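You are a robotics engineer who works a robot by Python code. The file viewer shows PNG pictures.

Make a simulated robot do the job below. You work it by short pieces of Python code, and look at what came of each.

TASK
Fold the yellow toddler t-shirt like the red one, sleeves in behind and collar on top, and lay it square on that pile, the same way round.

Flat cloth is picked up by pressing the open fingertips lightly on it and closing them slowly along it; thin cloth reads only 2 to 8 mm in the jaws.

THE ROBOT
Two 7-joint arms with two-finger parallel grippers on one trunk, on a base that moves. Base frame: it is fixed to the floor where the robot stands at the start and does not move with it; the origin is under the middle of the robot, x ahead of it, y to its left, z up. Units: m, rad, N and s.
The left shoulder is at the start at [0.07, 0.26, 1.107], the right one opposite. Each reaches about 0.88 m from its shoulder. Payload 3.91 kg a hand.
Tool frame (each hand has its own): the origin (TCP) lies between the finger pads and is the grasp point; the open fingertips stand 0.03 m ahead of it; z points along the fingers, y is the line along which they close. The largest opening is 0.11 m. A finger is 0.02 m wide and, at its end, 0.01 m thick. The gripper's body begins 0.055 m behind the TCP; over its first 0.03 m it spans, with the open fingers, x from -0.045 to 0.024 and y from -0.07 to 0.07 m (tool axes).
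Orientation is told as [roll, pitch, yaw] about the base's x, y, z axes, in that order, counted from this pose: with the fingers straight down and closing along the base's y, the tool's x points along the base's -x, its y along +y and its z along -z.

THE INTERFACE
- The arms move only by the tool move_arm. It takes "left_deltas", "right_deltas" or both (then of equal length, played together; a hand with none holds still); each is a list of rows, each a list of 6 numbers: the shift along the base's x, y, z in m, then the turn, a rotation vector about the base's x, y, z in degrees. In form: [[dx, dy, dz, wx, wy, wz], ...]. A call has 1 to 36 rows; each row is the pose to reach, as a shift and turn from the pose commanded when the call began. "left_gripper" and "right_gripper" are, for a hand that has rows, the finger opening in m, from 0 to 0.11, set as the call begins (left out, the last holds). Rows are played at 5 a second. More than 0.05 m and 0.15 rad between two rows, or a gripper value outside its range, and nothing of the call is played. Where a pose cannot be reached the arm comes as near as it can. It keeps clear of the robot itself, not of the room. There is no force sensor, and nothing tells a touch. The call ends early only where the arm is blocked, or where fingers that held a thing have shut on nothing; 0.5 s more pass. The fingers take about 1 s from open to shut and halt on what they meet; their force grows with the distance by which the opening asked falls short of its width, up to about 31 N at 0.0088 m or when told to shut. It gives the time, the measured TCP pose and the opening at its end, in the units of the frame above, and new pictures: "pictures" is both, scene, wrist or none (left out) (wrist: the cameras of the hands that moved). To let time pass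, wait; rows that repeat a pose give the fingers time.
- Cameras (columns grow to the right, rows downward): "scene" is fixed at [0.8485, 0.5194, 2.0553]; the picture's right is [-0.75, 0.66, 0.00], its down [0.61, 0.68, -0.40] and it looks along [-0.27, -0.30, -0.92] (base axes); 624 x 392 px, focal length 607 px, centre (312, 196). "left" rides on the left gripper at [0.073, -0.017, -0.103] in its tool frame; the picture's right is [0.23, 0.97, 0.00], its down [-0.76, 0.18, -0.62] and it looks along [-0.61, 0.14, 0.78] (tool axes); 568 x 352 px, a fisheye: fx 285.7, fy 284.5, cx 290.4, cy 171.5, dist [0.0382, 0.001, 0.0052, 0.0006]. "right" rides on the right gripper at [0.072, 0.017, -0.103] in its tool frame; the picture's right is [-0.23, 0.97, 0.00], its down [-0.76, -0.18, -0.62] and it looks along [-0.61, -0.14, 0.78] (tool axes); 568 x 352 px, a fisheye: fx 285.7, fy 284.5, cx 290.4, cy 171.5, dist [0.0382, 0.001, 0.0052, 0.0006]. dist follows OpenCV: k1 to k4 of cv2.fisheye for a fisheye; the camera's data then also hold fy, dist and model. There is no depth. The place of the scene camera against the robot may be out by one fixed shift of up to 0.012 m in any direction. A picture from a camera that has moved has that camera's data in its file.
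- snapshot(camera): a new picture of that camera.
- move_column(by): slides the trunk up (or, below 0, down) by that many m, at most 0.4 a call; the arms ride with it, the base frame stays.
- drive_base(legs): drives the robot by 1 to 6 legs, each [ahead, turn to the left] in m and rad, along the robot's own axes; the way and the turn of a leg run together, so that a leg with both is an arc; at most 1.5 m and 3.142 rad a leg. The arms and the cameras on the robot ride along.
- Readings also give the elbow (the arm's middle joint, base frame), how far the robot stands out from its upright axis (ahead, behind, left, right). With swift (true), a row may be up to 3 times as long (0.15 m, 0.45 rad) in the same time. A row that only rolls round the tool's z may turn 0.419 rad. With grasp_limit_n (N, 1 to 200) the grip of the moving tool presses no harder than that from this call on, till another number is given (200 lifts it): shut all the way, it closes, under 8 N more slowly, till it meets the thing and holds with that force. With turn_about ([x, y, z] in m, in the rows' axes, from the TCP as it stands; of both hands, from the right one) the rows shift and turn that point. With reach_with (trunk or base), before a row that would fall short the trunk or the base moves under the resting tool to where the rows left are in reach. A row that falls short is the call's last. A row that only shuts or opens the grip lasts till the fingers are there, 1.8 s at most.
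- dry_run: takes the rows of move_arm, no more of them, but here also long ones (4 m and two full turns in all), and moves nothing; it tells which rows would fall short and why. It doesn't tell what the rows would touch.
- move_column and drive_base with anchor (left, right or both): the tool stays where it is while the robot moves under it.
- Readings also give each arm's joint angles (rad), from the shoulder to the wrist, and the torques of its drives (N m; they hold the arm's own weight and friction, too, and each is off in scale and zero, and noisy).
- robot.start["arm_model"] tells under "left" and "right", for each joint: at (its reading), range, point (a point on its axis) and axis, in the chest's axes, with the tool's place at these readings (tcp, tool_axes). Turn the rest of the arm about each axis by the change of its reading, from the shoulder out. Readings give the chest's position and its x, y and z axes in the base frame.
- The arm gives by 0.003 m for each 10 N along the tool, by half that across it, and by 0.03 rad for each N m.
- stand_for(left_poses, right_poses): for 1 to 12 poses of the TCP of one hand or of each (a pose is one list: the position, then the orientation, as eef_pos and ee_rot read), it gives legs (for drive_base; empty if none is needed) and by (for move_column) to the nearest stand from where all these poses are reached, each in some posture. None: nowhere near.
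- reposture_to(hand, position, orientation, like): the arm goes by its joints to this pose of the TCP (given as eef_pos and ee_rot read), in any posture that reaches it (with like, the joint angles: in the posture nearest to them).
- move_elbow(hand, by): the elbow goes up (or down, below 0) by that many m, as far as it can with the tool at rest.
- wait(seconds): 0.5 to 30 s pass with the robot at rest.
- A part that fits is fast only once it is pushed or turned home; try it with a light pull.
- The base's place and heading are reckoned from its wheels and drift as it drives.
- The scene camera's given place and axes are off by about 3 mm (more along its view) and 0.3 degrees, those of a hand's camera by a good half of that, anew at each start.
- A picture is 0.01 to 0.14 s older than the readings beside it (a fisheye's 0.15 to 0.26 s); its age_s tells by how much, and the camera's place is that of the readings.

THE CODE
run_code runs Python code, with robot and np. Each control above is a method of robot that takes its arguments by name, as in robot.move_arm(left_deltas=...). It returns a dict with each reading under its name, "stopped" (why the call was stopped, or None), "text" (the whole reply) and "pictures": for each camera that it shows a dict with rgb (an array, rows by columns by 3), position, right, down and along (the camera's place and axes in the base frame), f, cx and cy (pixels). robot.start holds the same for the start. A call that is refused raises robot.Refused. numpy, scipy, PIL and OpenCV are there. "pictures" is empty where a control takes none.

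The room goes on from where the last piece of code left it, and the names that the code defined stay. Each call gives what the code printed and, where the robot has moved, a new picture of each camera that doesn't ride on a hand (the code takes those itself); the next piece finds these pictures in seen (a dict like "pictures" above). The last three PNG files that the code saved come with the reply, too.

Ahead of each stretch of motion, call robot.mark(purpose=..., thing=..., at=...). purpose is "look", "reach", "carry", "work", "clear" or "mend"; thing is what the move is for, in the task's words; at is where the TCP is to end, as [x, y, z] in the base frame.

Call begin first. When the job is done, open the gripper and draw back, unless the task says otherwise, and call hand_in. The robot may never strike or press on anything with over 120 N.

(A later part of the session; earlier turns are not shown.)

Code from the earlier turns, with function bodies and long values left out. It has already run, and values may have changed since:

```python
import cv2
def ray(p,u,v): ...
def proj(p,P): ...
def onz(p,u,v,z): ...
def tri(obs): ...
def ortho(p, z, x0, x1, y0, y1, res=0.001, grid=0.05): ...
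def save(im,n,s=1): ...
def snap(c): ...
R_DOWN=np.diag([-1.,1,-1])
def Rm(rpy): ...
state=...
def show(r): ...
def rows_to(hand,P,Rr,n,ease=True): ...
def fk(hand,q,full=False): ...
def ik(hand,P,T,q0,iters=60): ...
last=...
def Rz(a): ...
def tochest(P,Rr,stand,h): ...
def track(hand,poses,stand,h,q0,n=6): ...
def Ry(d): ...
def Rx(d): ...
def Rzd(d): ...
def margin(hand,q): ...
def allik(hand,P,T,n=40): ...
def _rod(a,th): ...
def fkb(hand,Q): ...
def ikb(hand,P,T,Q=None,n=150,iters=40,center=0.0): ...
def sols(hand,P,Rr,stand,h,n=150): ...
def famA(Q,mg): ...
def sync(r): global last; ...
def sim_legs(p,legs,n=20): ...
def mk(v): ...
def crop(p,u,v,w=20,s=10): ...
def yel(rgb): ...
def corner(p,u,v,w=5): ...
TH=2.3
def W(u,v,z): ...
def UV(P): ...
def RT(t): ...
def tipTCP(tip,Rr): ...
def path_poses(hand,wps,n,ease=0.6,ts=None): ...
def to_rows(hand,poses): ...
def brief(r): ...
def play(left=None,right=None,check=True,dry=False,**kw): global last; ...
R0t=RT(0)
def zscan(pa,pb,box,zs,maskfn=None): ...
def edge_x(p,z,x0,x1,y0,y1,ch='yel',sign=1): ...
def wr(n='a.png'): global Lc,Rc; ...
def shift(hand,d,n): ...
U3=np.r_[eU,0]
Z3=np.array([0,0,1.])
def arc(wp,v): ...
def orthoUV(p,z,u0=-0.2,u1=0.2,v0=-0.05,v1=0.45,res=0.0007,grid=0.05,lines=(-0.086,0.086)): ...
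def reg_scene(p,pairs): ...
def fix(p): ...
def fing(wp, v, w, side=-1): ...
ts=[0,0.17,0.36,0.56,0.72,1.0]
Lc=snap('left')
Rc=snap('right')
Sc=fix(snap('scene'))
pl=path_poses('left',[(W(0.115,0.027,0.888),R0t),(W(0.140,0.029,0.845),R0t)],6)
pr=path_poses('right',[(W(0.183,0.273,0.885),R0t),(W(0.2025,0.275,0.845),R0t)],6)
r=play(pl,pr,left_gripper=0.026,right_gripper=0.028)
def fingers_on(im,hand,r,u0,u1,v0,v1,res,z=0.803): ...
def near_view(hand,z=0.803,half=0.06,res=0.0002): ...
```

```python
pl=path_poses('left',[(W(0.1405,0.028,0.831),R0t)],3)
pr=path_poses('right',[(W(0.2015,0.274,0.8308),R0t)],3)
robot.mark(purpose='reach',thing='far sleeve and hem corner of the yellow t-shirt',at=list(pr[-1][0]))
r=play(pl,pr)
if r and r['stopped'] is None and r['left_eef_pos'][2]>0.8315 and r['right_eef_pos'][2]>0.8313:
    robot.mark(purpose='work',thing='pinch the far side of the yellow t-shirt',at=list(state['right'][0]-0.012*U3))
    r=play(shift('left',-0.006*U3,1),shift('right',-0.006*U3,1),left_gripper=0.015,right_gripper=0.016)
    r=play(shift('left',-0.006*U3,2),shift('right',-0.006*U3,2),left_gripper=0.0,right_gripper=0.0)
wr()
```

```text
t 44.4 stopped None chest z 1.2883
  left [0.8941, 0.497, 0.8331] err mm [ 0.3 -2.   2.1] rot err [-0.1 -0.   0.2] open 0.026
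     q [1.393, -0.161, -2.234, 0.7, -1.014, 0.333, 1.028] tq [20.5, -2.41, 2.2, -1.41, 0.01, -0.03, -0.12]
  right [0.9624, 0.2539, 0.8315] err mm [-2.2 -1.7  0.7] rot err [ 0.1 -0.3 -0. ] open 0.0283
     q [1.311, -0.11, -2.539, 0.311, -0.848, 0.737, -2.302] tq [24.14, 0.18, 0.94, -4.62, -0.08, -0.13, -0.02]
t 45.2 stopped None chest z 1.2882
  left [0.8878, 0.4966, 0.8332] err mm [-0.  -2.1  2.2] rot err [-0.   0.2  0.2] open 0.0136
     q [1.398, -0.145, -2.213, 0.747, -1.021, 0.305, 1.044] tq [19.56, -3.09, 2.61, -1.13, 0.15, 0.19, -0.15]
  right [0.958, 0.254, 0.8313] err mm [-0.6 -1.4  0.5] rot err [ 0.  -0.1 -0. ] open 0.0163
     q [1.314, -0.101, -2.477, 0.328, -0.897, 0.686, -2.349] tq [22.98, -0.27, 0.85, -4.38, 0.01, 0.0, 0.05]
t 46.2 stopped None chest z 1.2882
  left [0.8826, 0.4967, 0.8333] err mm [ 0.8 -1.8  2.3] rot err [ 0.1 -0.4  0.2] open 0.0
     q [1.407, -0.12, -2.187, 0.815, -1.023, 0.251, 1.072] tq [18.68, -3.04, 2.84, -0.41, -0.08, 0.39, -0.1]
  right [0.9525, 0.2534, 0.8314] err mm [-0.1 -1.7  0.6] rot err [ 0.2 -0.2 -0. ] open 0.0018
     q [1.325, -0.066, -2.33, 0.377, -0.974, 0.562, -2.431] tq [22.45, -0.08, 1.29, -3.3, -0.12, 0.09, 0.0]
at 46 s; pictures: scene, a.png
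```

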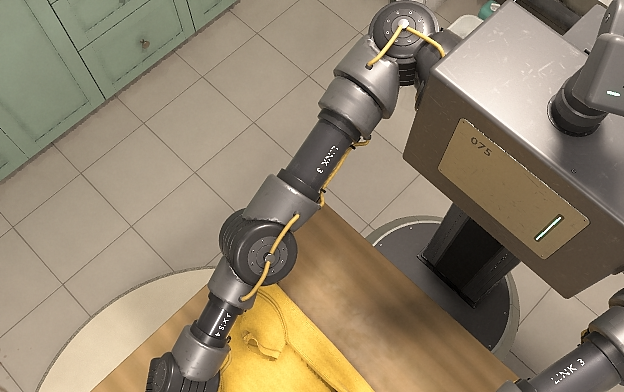

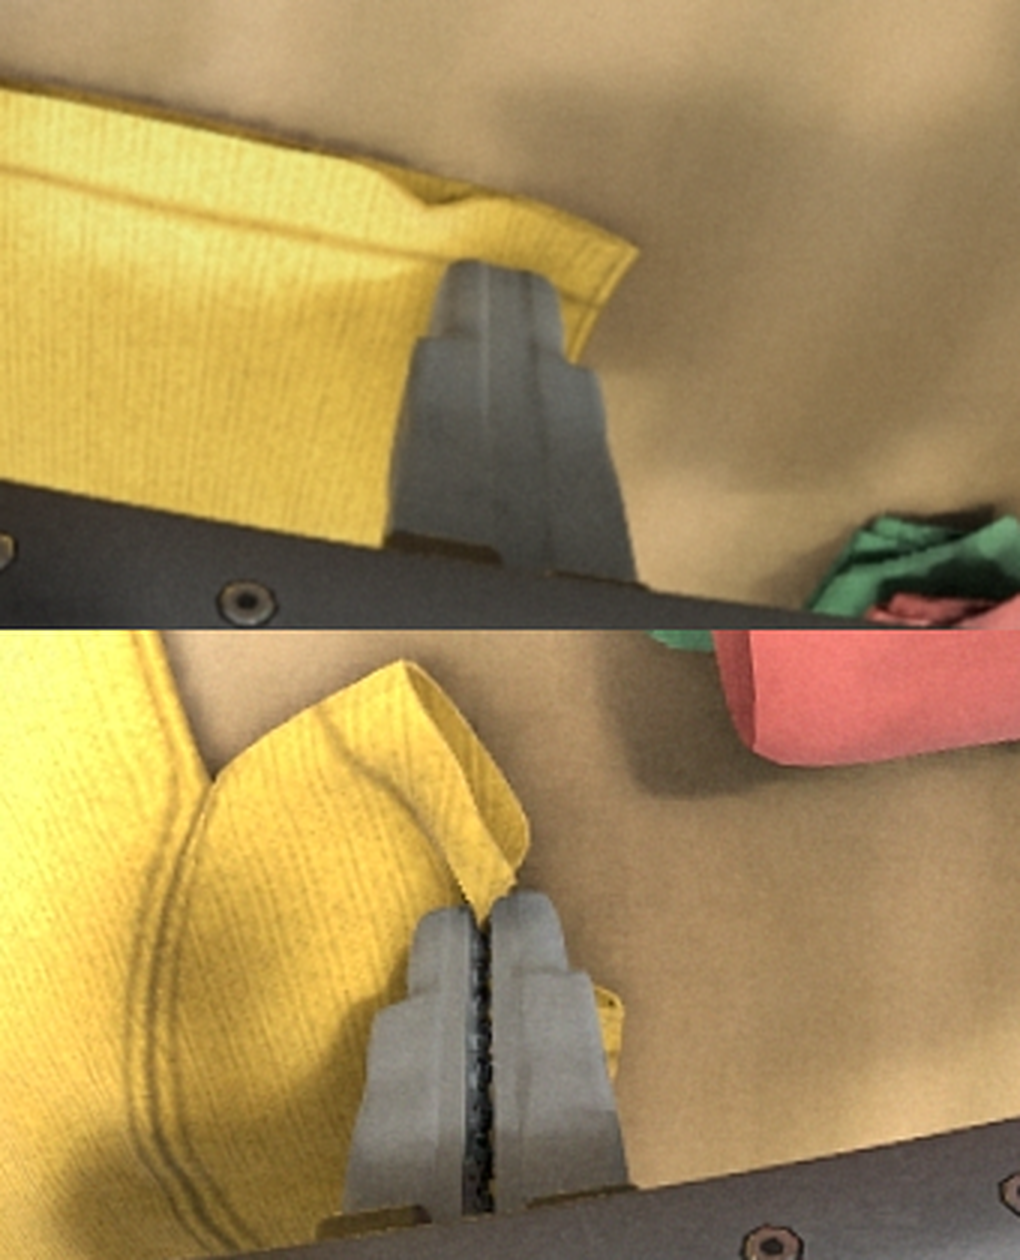

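```python
pc=corner(Lc,130+638/3,20+250/3,3);cu=UV(onz(Lc,*pc,0.803));print('corner',cu)
save(near_view('left'),'b.png')
robot.mark(purpose='mend',thing='far hem corner of the yellow t-shirt',at=list(W(cu[0]-0.024,0.028,0.84)))
r=play(left=path_poses('left',[(state['left'][0]+0.009*Z3,R0t)],1))
r=play(left=path_poses('left',[(W(cu[0]-0.024,0.028,0.84),R0t)],2),left_gripper=0.038)
save(near_view('left'),'a.png')
```

```text
corner [0.15305092 0.01103542]
t 47.0 stopped None chest z 1.2881
  left [0.8815, 0.497, 0.8384] err mm [-0.3 -1.5 -1.6] rot err [ 0.2 -0.2  0.1] open 0.0
     q [1.419, -0.11, -2.176, 0.841, -1.033, 0.244, 1.079] tq [23.34, -1.94, 4.38, -1.01, -0.14, 0.14, -0.05]
  right [0.9527, 0.2534, 0.8314] err mm [ 0.1 -1.7  0.6] rot err [ 0.2 -0.1 -0. ] open 0.0018
     q [1.326, -0.066, -2.33, 0.377, -0.976, 0.562, -2.433] tq [22.05, -0.18, 1.37, -3.69, 0.08, -0.06, 0.03]
t 47.9 stopped None chest z 1.2882
  left [0.8815, 0.4969, 0.8385] err mm [-0.9 -1.6 -1.5] rot err [ 0.1 -0.3  0.1] open 0.038
     q [1.419, -0.108, -2.173, 0.845, -1.031, 0.241, 1.08] tq [22.99, -2.78, 4.1, -1.37, -0.03, 0.17, -0.11]
  right [0.9528, 0.2535, 0.8314] err mm [ 0.2 -1.6  0.6] rot err [ 0.2 -0.1 -0. ] open 0.0018
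     q [1.326, -0.066, -2.33, 0.377, -0.976, 0.562, -2.431] tq [22.28, -0.25, 1.47, -3.68, 0.03, -0.05, 0.02]
at 48 s; pictures: scene, b.png, a.png
```

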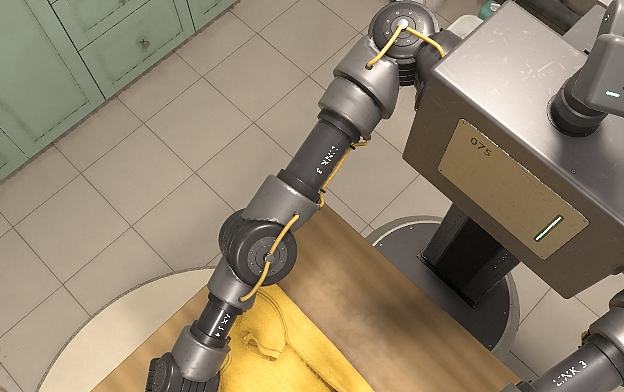

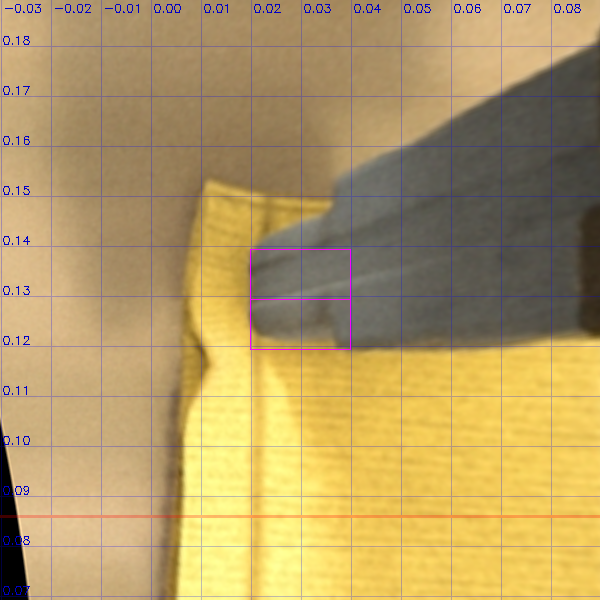

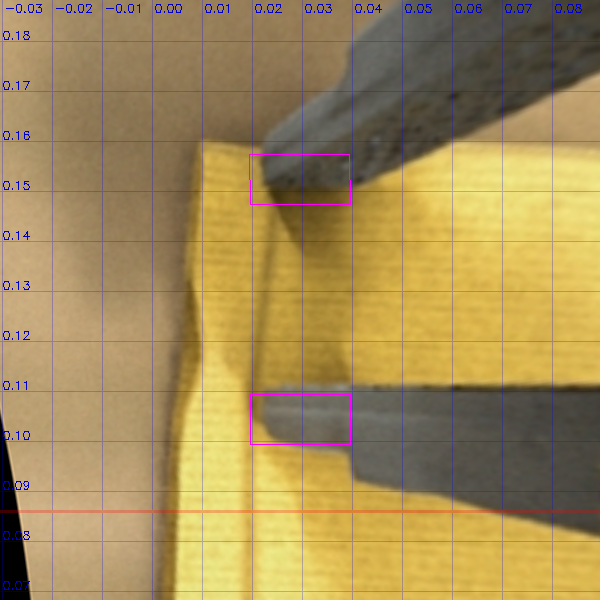

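```python
robot.mark(purpose='mend',thing='far hem corner of the yellow t-shirt',at=list(W(0.117,0.028,0.83)))
r=play(left=path_poses('left',[(W(0.1335,0.028,0.8302),R0t)],2))
r=play(left=shift('left',-0.004*U3,1),left_gripper=0.028)
r=play(left=shift('left',-0.004*U3,1),left_gripper=0.018)
wr('b.png')
r=play(left=shift('left',-0.005*U3,2),left_gripper=0.0)
wr()
```

```text
t 48.6 stopped None chest z 1.2884
  left [0.8855, 0.4968, 0.8331] err mm [-1.3 -1.9  2.9] rot err [ 0.  -0.1  0.2] open 0.0384
     q [1.4, -0.134, -2.196, 0.771, -1.025, 0.279, 1.049] tq [19.52, -2.02, 1.99, -1.71, 0.47, -0.48, -0.12]
  right [0.9517, 0.2532, 0.8315] err mm [-0.9 -1.9  0.7] rot err [ 0.2 -0.2 -0. ] open 0.0018
     q [1.325, -0.066, -2.332, 0.375, -0.974, 0.562, -2.431] tq [22.03, -0.68, 1.44, -3.95, -0.09, 0.02, 0.08]
t 49.3 stopped None chest z 1.2882
  left [0.8834, 0.4968, 0.8332] err mm [ 0.6 -1.7  3. ] rot err [-0.2 -0.1  0.2] open 0.0283
     q [1.403, -0.122, -2.185, 0.798, -1.025, 0.264, 1.058] tq [18.51, -1.68, 2.46, -0.42, -0.11, 0.05, -0.06]
  right [0.9519, 0.2533, 0.8314] err mm [-0.7 -1.8  0.6] rot err [ 0.2 -0.2 -0. ] open 0.0018
     q [1.325, -0.068, -2.332, 0.375, -0.974, 0.562, -2.431] tq [22.33, -0.24, 1.46, -3.34, -0.07, 0.04, 0.02]
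t 50.1 stopped None chest z 1.2882
  left [0.8787, 0.4962, 0.8332] err mm [-0.1 -2.2  3. ] rot err [-0.3 -0.1  0.2] open 0.0184
     q [1.407, -0.106, -2.169, 0.84, -1.025, 0.237, 1.075] tq [18.19, -1.96, 2.69, -0.37, -0.06, 0.15, -0.1]
  right [0.9519, 0.2533, 0.8314] err mm [-0.7 -1.8  0.6] rot err [ 0.2 -0.1 -0. ] open 0.0018
     q [1.325, -0.068, -2.332, 0.377, -0.976, 0.562, -2.431] tq [22.37, -0.28, 1.48, -3.49, 0.0, 0.08, 0.04]
t 50.9 stopped None chest z 1.2882
  left [0.8747, 0.4962, 0.8333] err mm [ 0.9 -2.   3.1] rot err [-0.4 -0.2  0.3] open 0.0037
     q [1.408, -0.093, -2.155, 0.876, -1.026, 0.213, 1.091] tq [17.81, -1.89, 2.74, -0.03, -0.09, 0.09, -0.13]
  right [0.9519, 0.2533, 0.8314] err mm [-0.7 -1.8  0.6] rot err [ 0.2 -0.2 -0. ] open 0.0018
     q [1.325, -0.068, -2.332, 0.375, -0.976, 0.562, -2.431] tq [22.66, -0.24, 1.76, -3.17, -0.13, 0.07, 0.0]
at 52 s; pictures: scene, b.png, a.png
```

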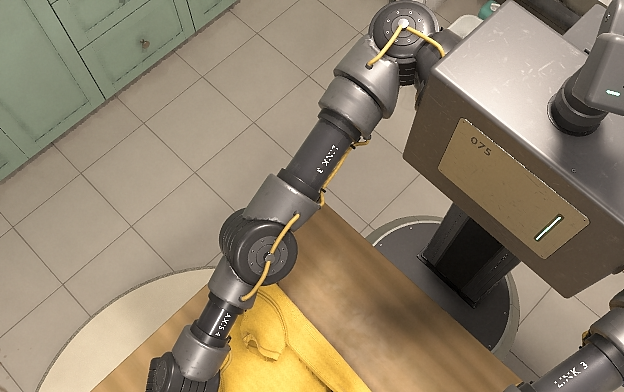

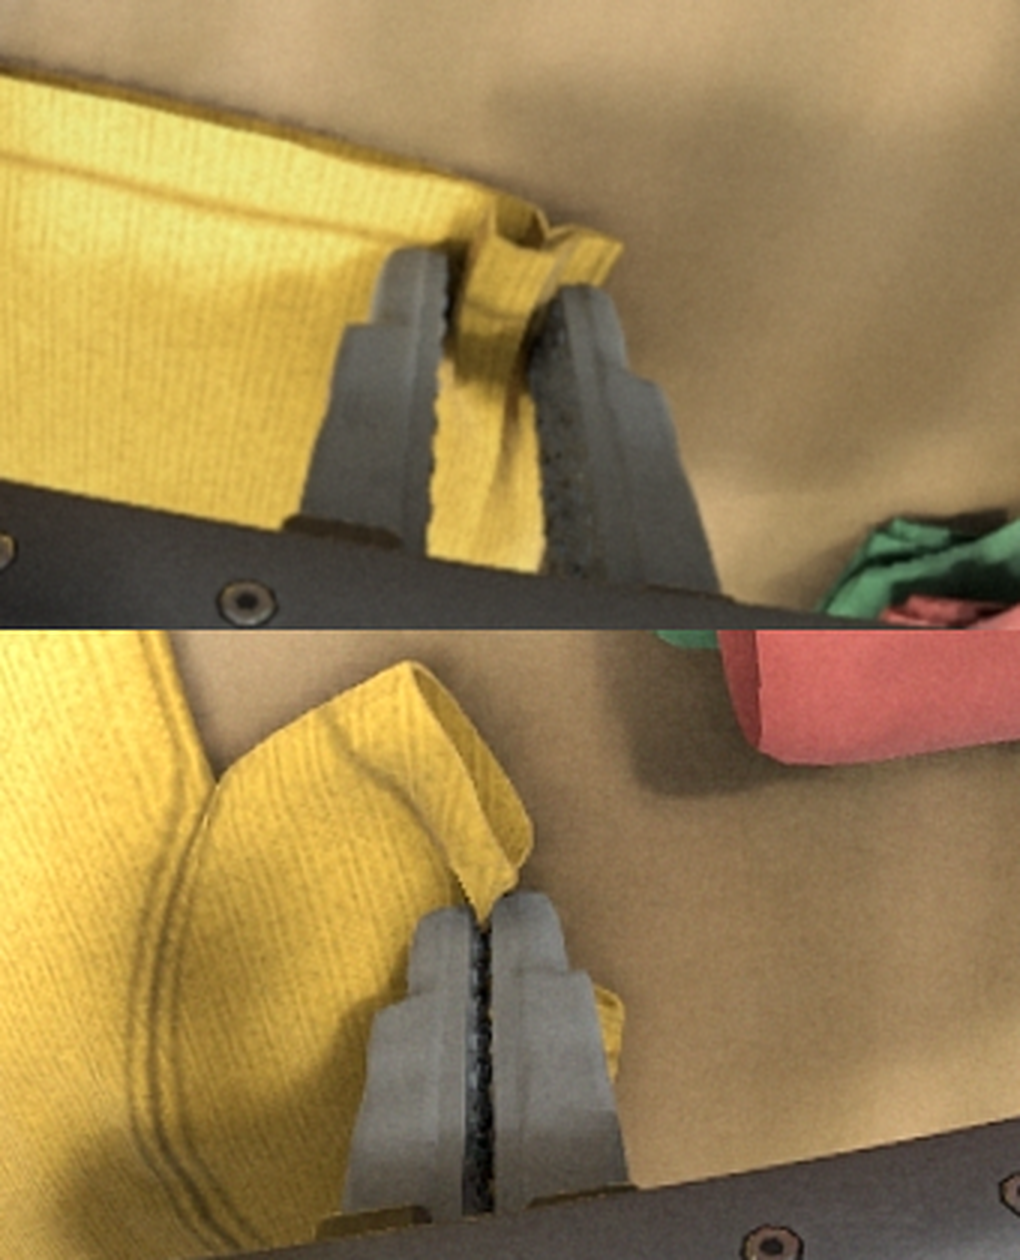

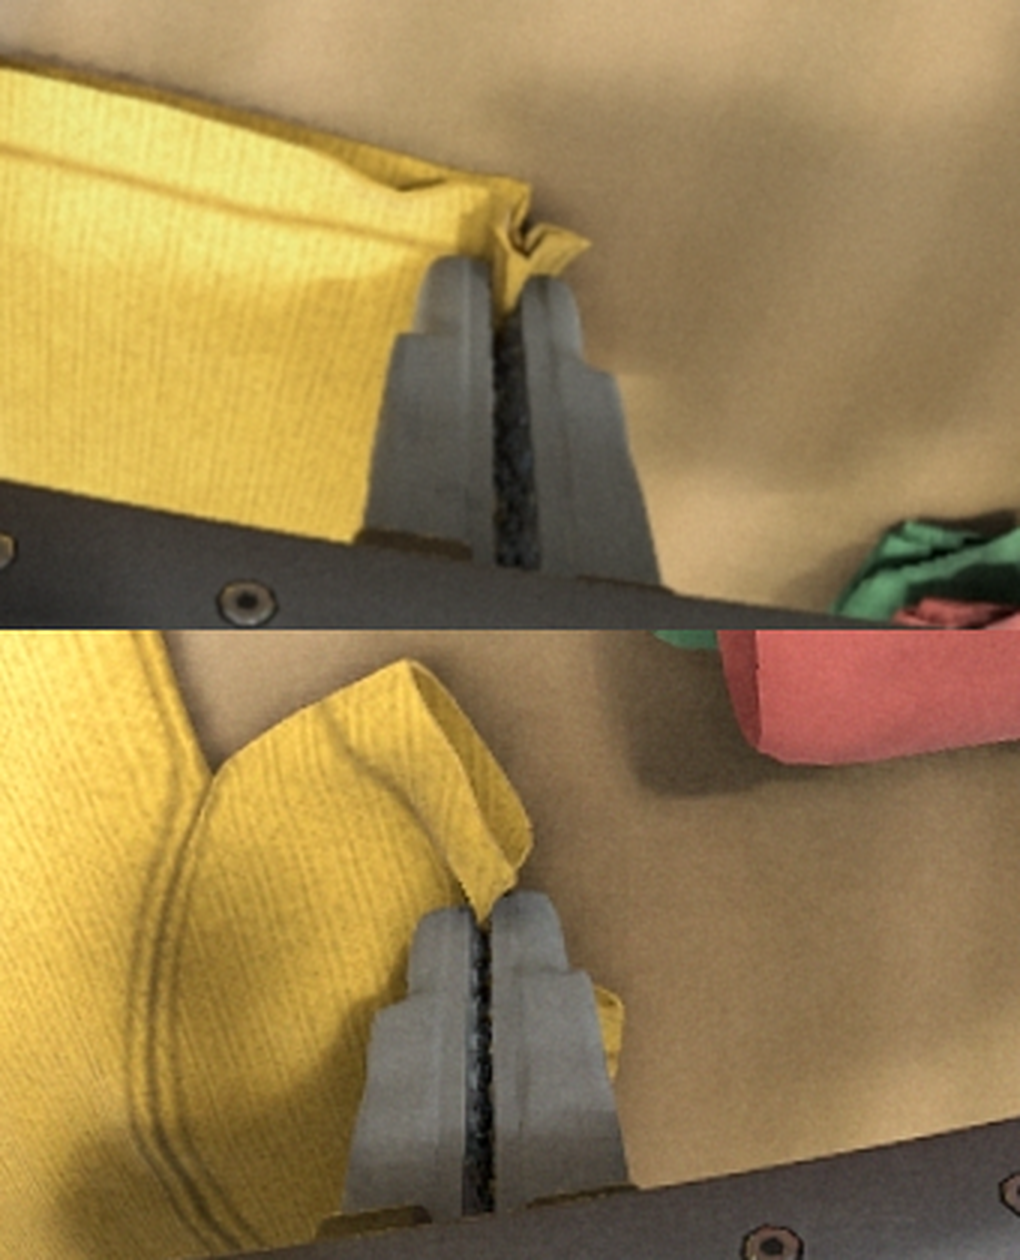

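```python
ts=[0,0.2,0.4,0.6,0.8,1.0]
wl=arc([(0.118,0.818,-2),(0.107,0.831,-11),(0.093,0.835,-21),(0.079,0.830,-31),(0.068,0.821,-40)],0.028)
wr_=arc([(0.171,0.850,-2),(0.122,0.885,-11),(0.066,0.887,-21),(0.020,0.862,-31),(-0.005,0.831,-40)],0.274)
pl=path_poses('left',wl,16,0.4,ts);pr=path_poses('right',wr_,16,0.4,ts)
robot.mark(purpose='work',thing='fold the far side and sleeve of the yellow t-shirt in',at=list(pr[-1][0]))
r=play(pl,pr)
Lc=snap('left');Rc=snap('right');save(Lc['rgb'],'a.png',2);save(Rc['rgb'],'b.png',2)
Sc=fix(snap('scene'))
save(np.hstack([orthoUV(Lc,0.807,-0.15,0.2,-0.05,0.15,0.0007),orthoUV(Rc,0.807,-0.15,0.2,0.15,0.45,0.0007),orthoUV(Sc,0.807,-0.15,0.2,0.0,0.45,0.0007)]),'c.png')
```

```text
t 57.2 stopped None chest z 1.2882
  left [0.8023, 0.4942, 0.8433] err mm [ 0.2 -1.1 -0.7] rot err [0.1 0.1 0.2] open 0.0032
     q [1.36, 0.026, -2.154, 1.681, -1.119, -0.962, 1.716] tq [19.24, -2.63, 6.13, 1.18, -0.3, -0.47, -0.06]
  right [0.7386, 0.2451, 0.8533] err mm [-0.4 -1.4 -0.7] rot err [-0.6 -0.2 -0.6] open 0.0018
     q [1.318, 0.34, -2.199, 2.079, -1.203, -1.236, -1.332] tq [17.06, 1.05, 4.78, 2.53, -0.32, -0.56, 0.05]
at 57 s; pictures: scene, a.png, b.png, c.png
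```

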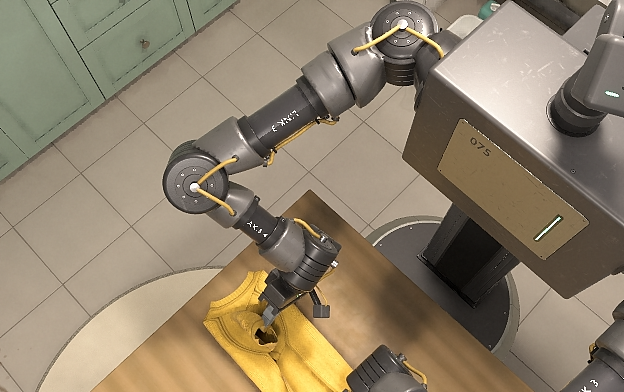

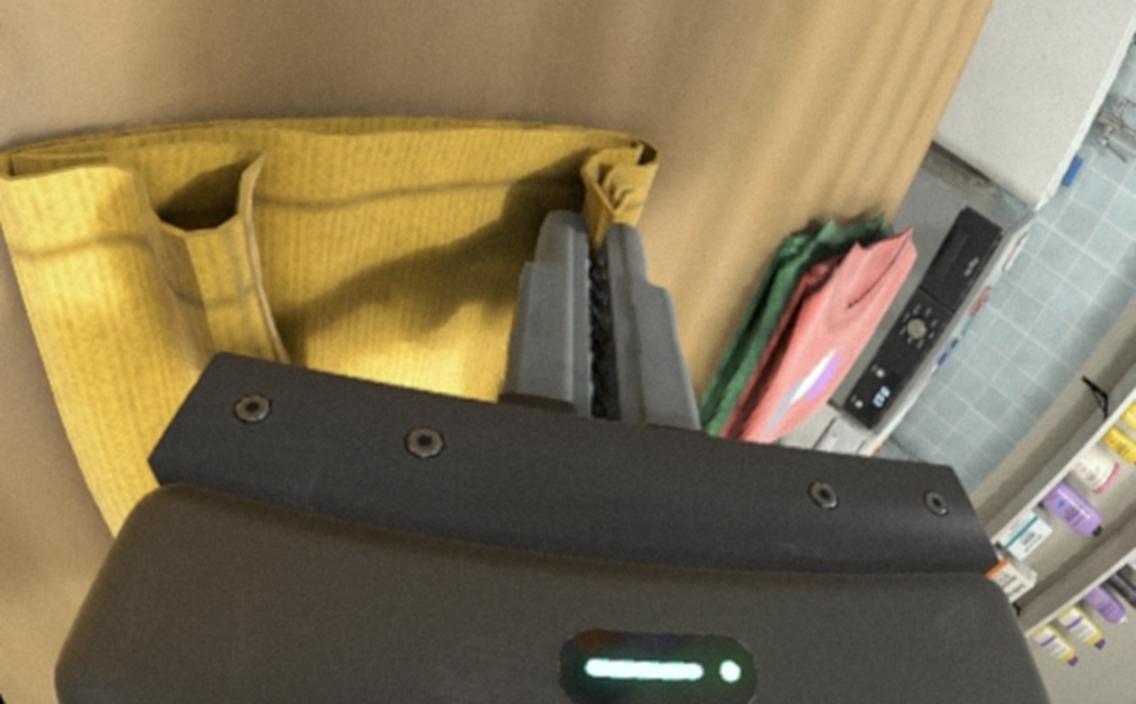

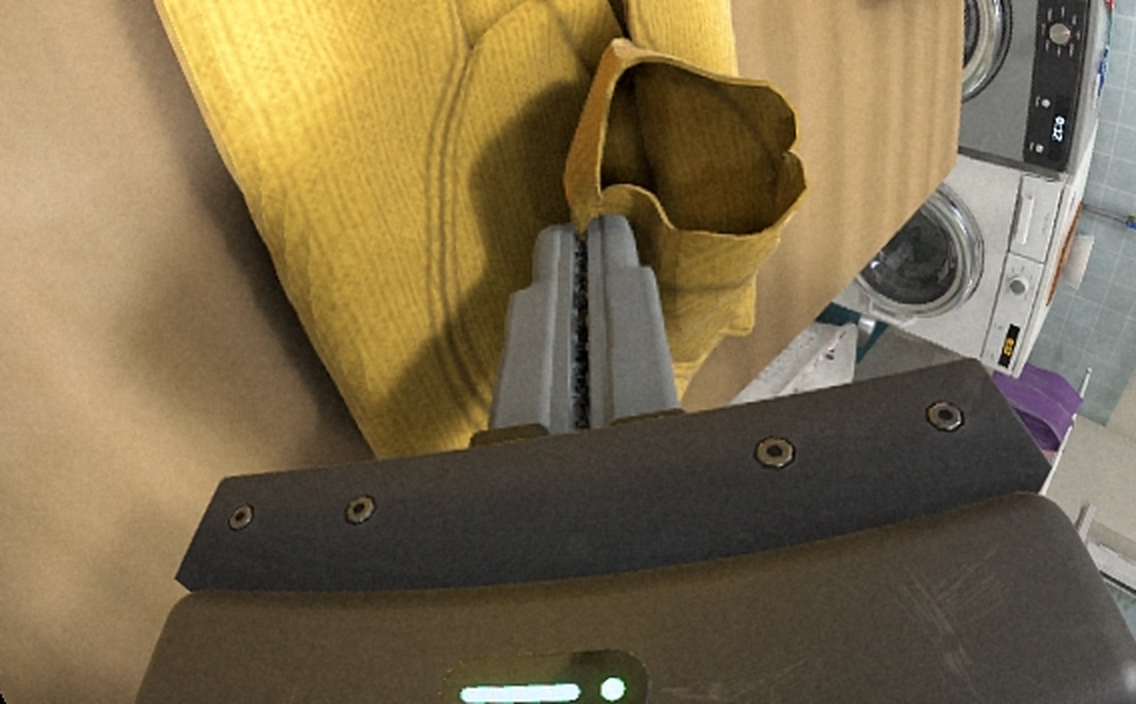

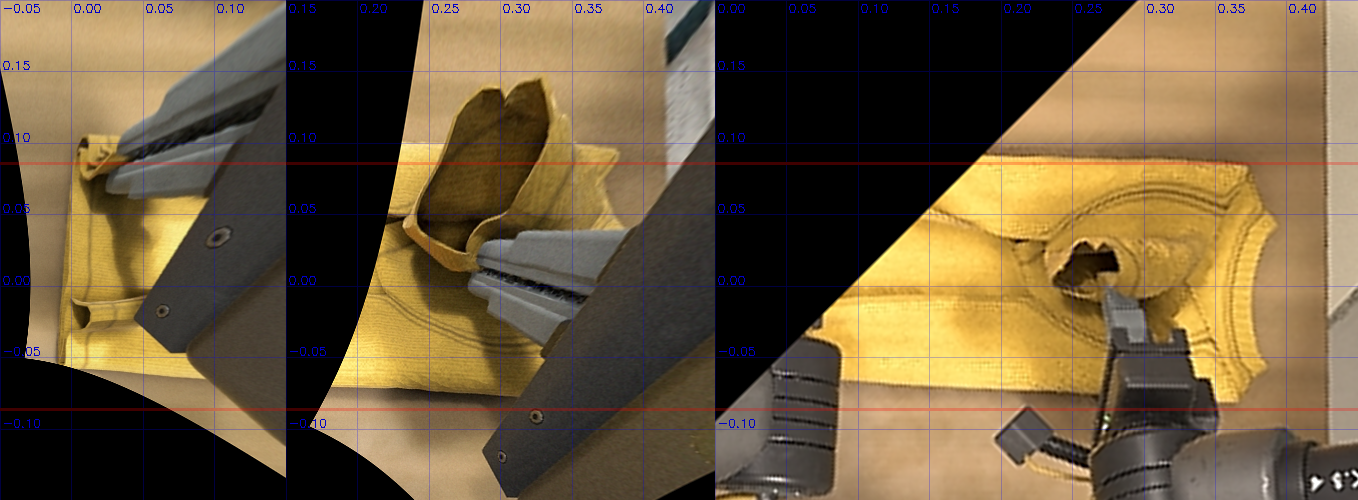

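```python
pl=path_poses('left',arc([(0.060,0.8175,-44)],0.028),3,0.2)
pr=path_poses('right',arc([(-0.017,0.8225,-44)],0.274),3,0.2)
robot.mark(purpose='work',thing='fold the far side and sleeve of the yellow t-shirt in',at=list(pr[-1][0]))
r=play(pl,pr)
pl=path_poses('left',arc([(0.052,0.823,-44),(0.030,0.842,-38),(0.005,0.885,-20)],0.028),8,0.3,[0,0.3,0.6,1])
pr=path_poses('right',arc([(-0.025,0.828,-44),(-0.045,0.848,-38),(-0.05,0.895,-20)],0.274),8,0.3,[0,0.3,0.6,1])
robot.mark(purpose='clear',thing='far side of the yellow t-shirt',at=list(pr[-1][0]))
r=play(pl,pr,left_gripper=0.02,right_gripper=0.016)
Lc=snap('left');Rc=snap('right');save(Lc['rgb'],'a.png',2);save(Rc['rgb'],'b.png',2)
Sc=fix(snap('scene'))
save(np.hstack([orthoUV(Lc,0.807,-0.15,0.2,-0.05,0.15,0.0007),orthoUV(Rc,0.807,-0.15,0.2,0.15,0.45,0.0007),orthoUV(Sc,0.807,-0.15,0.2,0.0,0.45,0.0007)]),'c.png')
```

```text
t 58.5 stopped None chest z 1.2887
  left [0.7933, 0.4928, 0.8373] err mm [ 0.7 -2.1 -1.8] rot err [ 0.  -0.1  0.3] open 0.0032
     q [1.311, 0.003, -2.162, 1.684, -1.189, -1.08, 1.799] tq [18.75, -3.47, 5.87, 1.88, -0.38, -0.46, -0.09]
  right [0.7263, 0.2434, 0.8422] err mm [ 0.8 -2.6 -1.9] rot err [-0.1 -0.2 -0.2] open 0.0018
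     q [1.381, -0.002, -2.59, 2.061, -1.403, -1.272, -0.635] tq [16.29, 0.28, 3.25, 2.58, -0.87, -0.34, -0.02]
DRY: right hand would fall short: row 2, 3, 4 (row 2: joint 3, 5 at its end (1 is at the shoulder); short by 0.005 m and 0.0 rad; another posture of the arm reaches the last pose; with reach_with the robot looks for a place from which the rows are in reach)
at 59 s; pictures: scene, a.png, b.png, c.png
```

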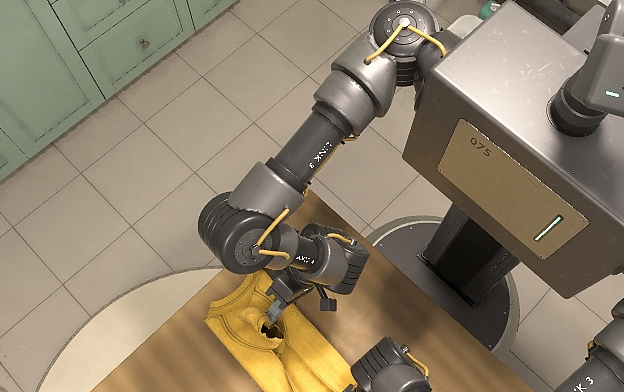

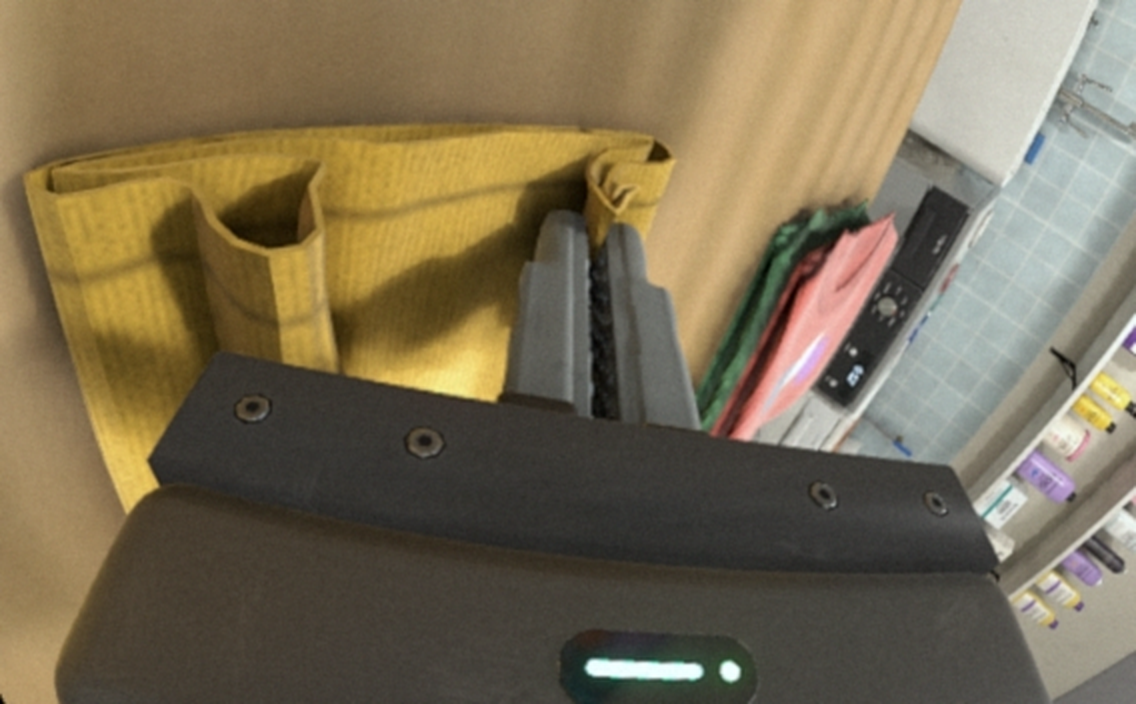

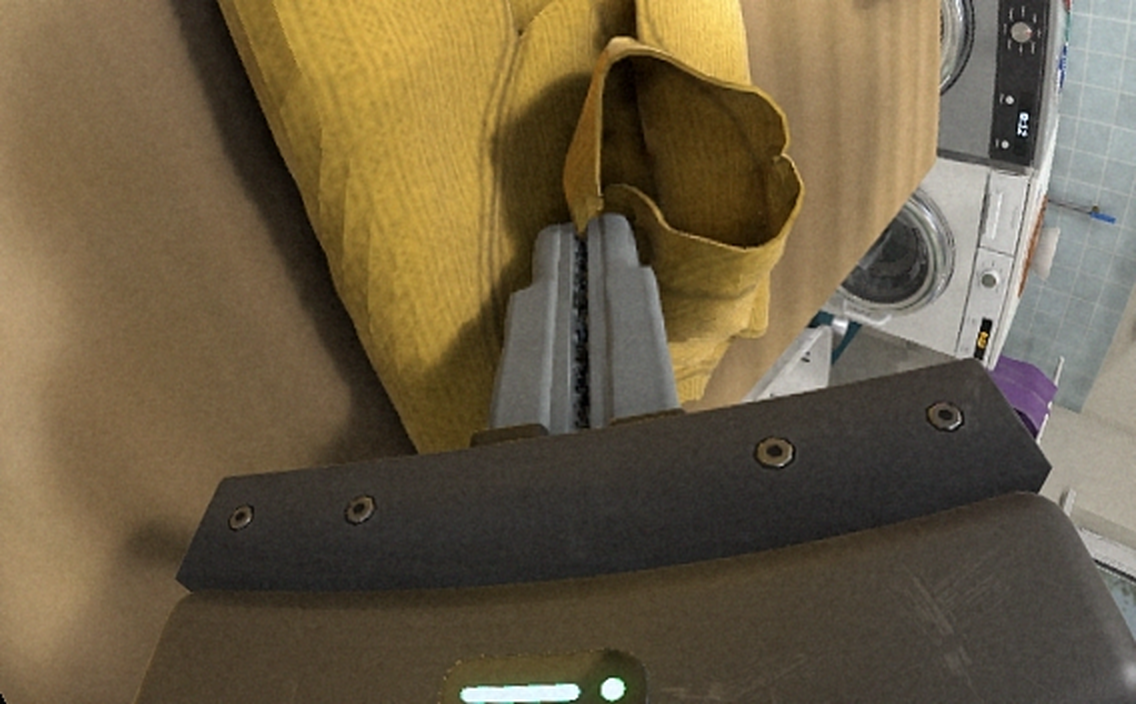

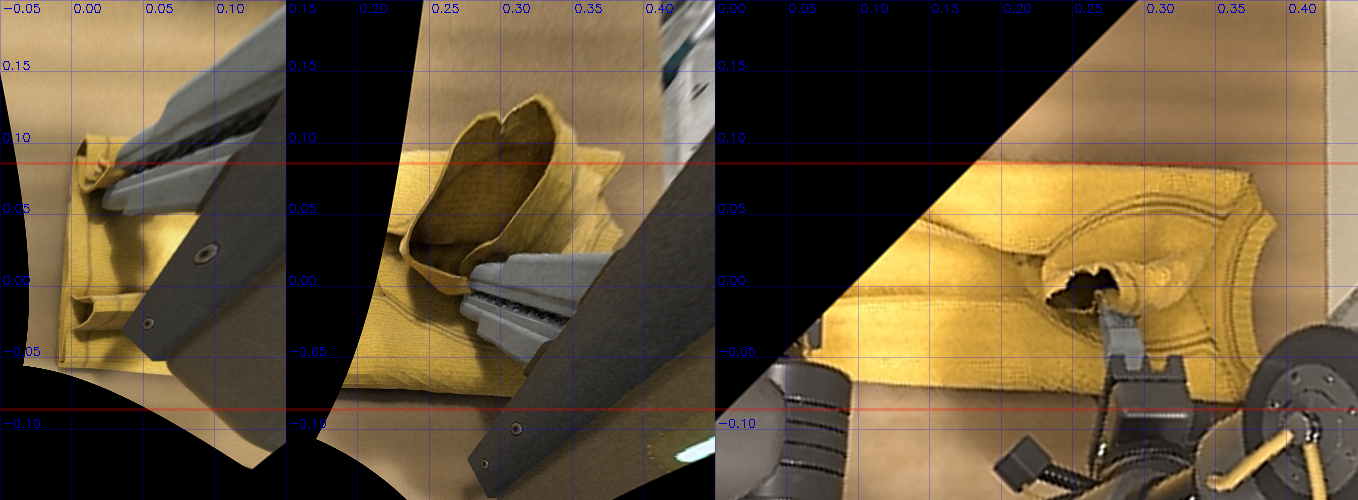

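```python
pl=path_poses('left',arc([(0.052,0.823,-43),(0.032,0.842,-34),(0.005,0.89,-10)],0.028),9,0.3,[0,0.3,0.6,1])
pr=path_poses('right',arc([(-0.026,0.827,-40),(-0.046,0.846,-28),(-0.05,0.90,-8)],0.274),9,0.3,[0,0.3,0.6,1])
robot.mark(purpose='clear',thing='far side of the yellow t-shirt',at=list(pr[-1][0]))
r=play(pl,pr,left_gripper=0.02,right_gripper=0.016)
Lc=snap('left');Rc=snap('right');save(Lc['rgb'],'a.png',2);save(Rc['rgb'],'b.png',2)
Sc=fix(snap('scene'))
save(np.hstack([orthoUV(Lc,0.807,-0.15,0.2,-0.05,0.15,0.0007),orthoUV(Rc,0.807,-0.15,0.2,0.15,0.45,0.0007),orthoUV(Sc,0.807,-0.15,0.2,0.0,0.45,0.0007)]),'c.png')
```

```text
t 61.8 stopped None chest z 1.2901
  left [0.753, 0.4922, 0.9188] err mm [-0.2 -1.1 -0.7] rot err [ 0. -0. -0.] open 0.0202
     q [1.546, 0.108, -1.946, 1.799, -1.243, -0.279, 1.691] tq [19.37, -0.95, 6.73, 0.8, -0.01, -0.08, -0.13]
  right [0.7084, 0.2437, 0.9287] err mm [-0.8 -1.6 -1. ] rot err [ 0.1 -0.2 -0.1] open 0.0159
     q [1.662, 0.421, -2.15, 2.176, -1.061, -0.37, -1.477] tq [17.54, -0.19, 5.93, 1.28, -0.09, -0.22, 0.06]
at 62 s; pictures: scene, a.png, b.png, c.png
```

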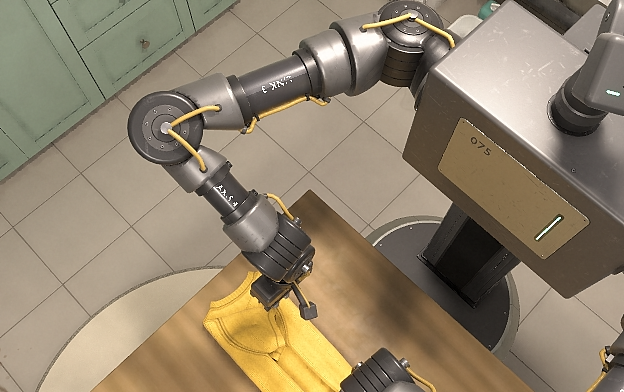

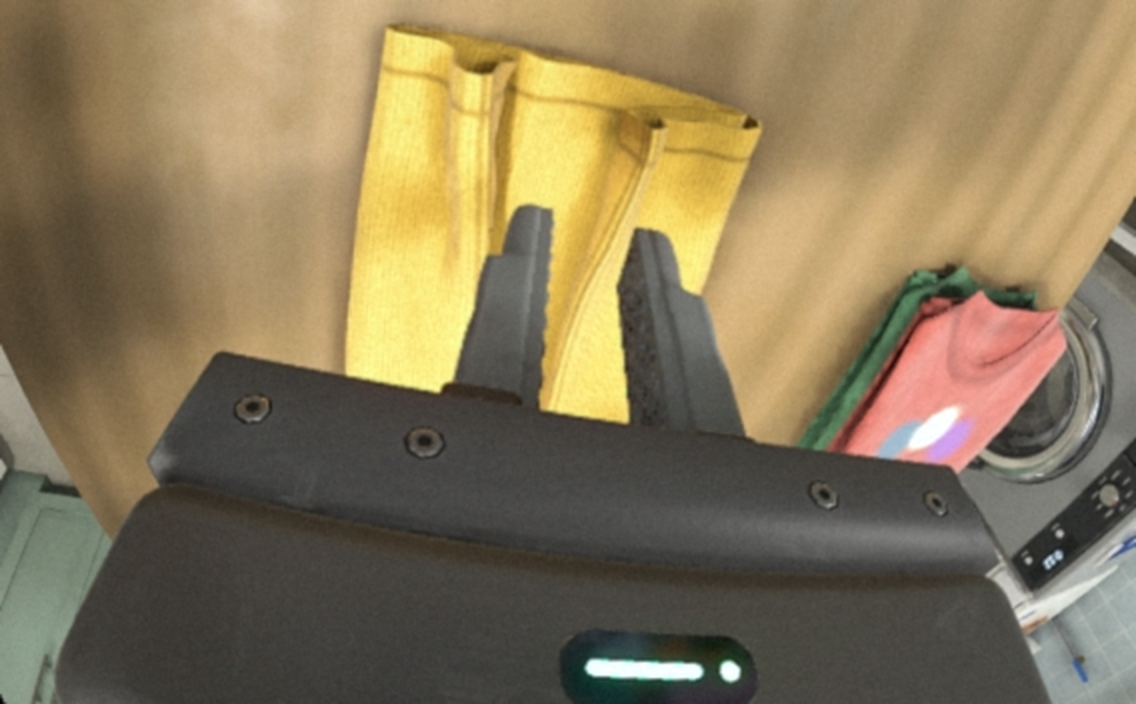

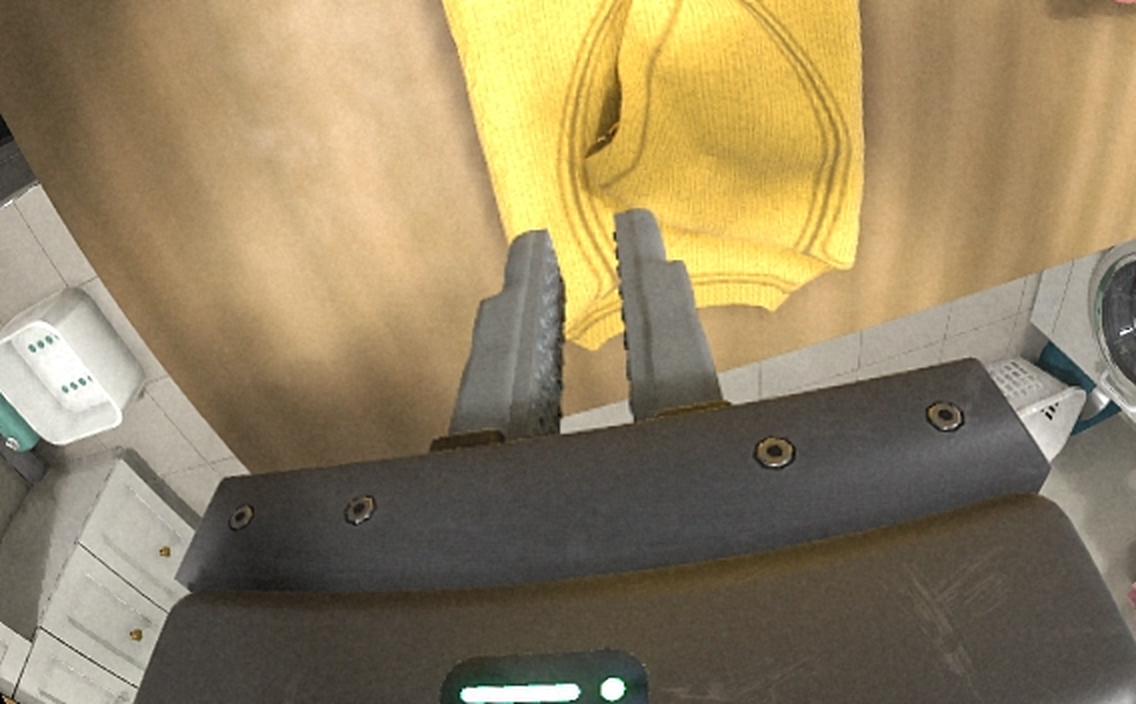

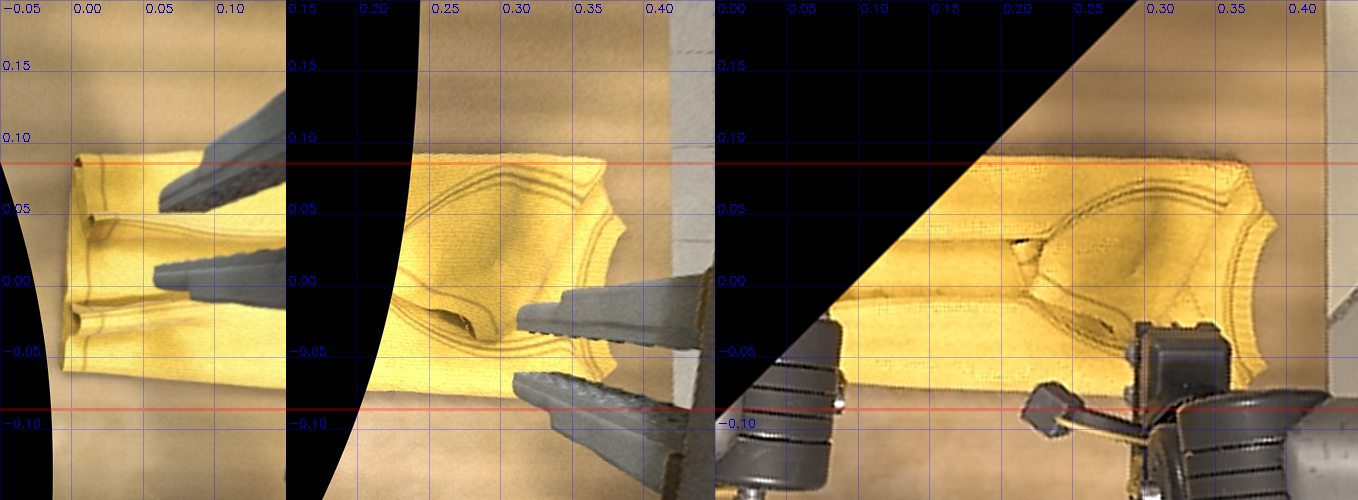

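```python
def RB(pitch,lean,th=None):
    # robot at the collar end; pitch>0: fingers point away from the robot; lean>0: fingers point to the robot's left
    return Rzd((TH if th is None else th)+90)@Ry(-pitch)@Rx(lean)@Rzd(-90)
print(RB(0,15)@np.array([0,0,-1.]),RB(30,0)@np.array([0,0,-1.]))
def standB(u,v,dth=0): p=W(u,v,0);return (p[0],p[1],np.radians(TH+90+dth))
def fam(hand,P,Rr,stand,h):
    Q,mg=sols(hand,P,Rr,stand,h,200);sel=(Q[:,2]<-1.3)&(Q[:,1]<1.2)&(Q[:,0]>0.8)&(Q[:,4]<0)
    return f'{mg[sel][0]:.2f}{np.round(Q[sel][0],1)}' if sel.any() else '--'
for vb,h in [(0.72,1.15),(0.72,1.22),(0.74,1.12),(0.74,1.2)]:
    print('==',vb,h);st=standB(0.02,vb)
    for name,ul,ur,v,z,p in [('hem',-0.04,0.072,0.02,0.805,0),('mid',-0.045,0.067,0.2,0.93,10),('end',-0.05,0.062,0.37,0.83,25),('end0',-0.05,0.062,0.37,0.83,10),('fold',-0.05,0.07,0.22,0.81,0),('hang',-0.05,0.07,0.22,1.05,20),('pile',0.25,0.37,0.07,1.03,40),('lay',0.25,0.37,0.24,0.85,40)]:
        Rl,Rr=RB(p,-12),RB(p,12)
        print(name,fam('left',tipTCP(W(ul,v,z),Rl),Rl,st,h),fam('right',tipTCP(W(ur,v,z),Rr),Rr,st,h))
```

```text
[-0.25861054 -0.01038687 -0.96592583] [-0.0200659  0.4995972 -0.8660254]
== 0.72 1.15
hem 0.13[ 1.6 -0.2 -2.4  0.4 -0.9  0.9  1. ] 0.10[ 1.6 -0.2 -2.5  0.4 -0.9  0.9 -2.1]
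mid 0.50[ 2.   0.3 -2.   1.9 -1.   0.1  1.6] 0.54[ 2.   0.2 -2.   1.9 -0.9  0.1 -1.5]
end -- 0.00[ 2.1 -0.4 -2.4  2.5 -0.9 -0.8 -0.5]
end0 0.07[ 2.1 -0.1 -2.5  2.4 -0.4 -0.5  2.1] 0.12[ 2.1 -0.2 -2.4  2.4 -0.5 -0.4 -1. ]
fold 0.51[ 1.7  0.3 -2.1  1.8 -0.9  0.1  1.5] 0.54[ 1.7  0.2 -2.   1.8 -0.9  0.1 -1.6]
hang 0.43[ 2.3  0.3 -1.9  2.1 -1.   0.2  1.8] 0.46[ 2.3  0.3 -1.9  2.1 -1.   0.2 -1.3]
pile -- 0.54[ 2.1  1.  -2.   1.8 -0.9 -0.1 -2.4]
lay -- --
== 0.72 1.22
hem -- --
mid 0.51[ 1.8  0.3 -2.   1.9 -1.  -0.   1.6] 0.53[ 1.9  0.2 -2.   1.9 -0.9 -0.  -1.5]
end 0.07[ 1.6 -0.2 -2.4  2.4 -1.3 -1.   2.6] 0.13[ 1.6 -0.3 -2.3  2.4 -1.3 -0.9 -0.5]
end0 0.18[ 1.7  0.  -2.3  2.3 -0.8 -0.6  2. ] 0.23[ 1.5  0.1 -2.   2.3 -1.2 -0.6 -1.1]
fold 0.52[ 1.5  0.3 -2.   1.7 -0.9 -0.   1.4] 0.43[ 1.5  0.2 -1.9  1.6 -1.  -0.1 -1.8]
hang 0.38[ 2.1  0.3 -1.9  2.1 -1.  -0.   1.8] 0.41[ 2.1  0.3 -1.9  2.1 -1.  -0.  -1.3]
pile -- 0.57[ 1.9  1.  -2.   1.8 -0.8 -0.2 -2.4]
lay 0.01[ 0.9 -0.4 -1.3  1.3 -1.2 -1.4  1. ] 0.10[ 1.7  1.2 -2.5  2.2 -0.1 -0.7 -2.8]
== 0.74 1.12
hem -- --
mid 0.53[ 2.1  0.3 -2.   1.8 -0.9  0.2  1.6] 0.52[ 2.1  0.2 -2.   1.8 -0.9  0.2 -1.5]
end -- 0.02[ 2.3 -0.4 -2.4  2.5 -0.5 -0.7 -0.7]
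end0 0.10[ 2.2 -0.  -2.5  2.4 -0.4 -0.3  2.1] 0.15[ 2.2 -0.1 -2.4  2.4 -0.4 -0.3 -1. ]
fold 0.53[ 1.8  0.3 -2.   1.7 -0.9  0.2  1.5] 0.52[ 1.8  0.2 -2.   1.7 -0.9  0.2 -1.6]
hang 0.53[ 2.4  0.3 -2.   2.  -0.9  0.3  1.7] 0.55[ 2.4  0.3 -2.   2.  -0.9  0.3 -1.4]
pile -- 0.55[ 2.1  0.9 -2.   1.7 -0.9 -0.  -2.4]
lay -- 0.06[ 2.1  1.2 -2.5  2.3 -0.5 -0.5 -2.4]
== 0.74 1.2
hem -- --
mid 0.53[ 1.9  0.3 -2.   1.8 -0.9  0.   1.5] 0.52[ 1.9  0.2 -2.   1.8 -1.   0.  -1.6]
end 0.08[ 1.7 -0.1 -2.3  2.4 -1.2 -0.9  2.5] 0.13[ 1.8 -0.2 -2.3  2.4 -1.1 -0.8 -0.7]
end0 0.20[ 1.7  0.1 -2.2  2.3 -0.9 -0.5  2. ] 0.25[ 1.6  0.2 -1.9  2.3 -1.2 -0.5 -1.1]
fold 0.50[ 1.6  0.3 -2.   1.6 -1.   0.   1.4] 0.51[ 1.6  0.2 -2.   1.6 -1.   0.  -1.8]
hang 0.46[ 2.2  0.3 -1.9  2.1 -1.   0.   1.7] 0.49[ 2.2  0.3 -2.   2.  -1.   0.1 -1.4]
pile -- 0.57[ 2.   1.  -2.   1.8 -0.8 -0.1 -2.4]
lay -- 0.13[ 1.8  1.2 -2.4  2.2 -0.2 -0.6 -2.7]
at 62 s; pictures: none, as the robot has not moved
```

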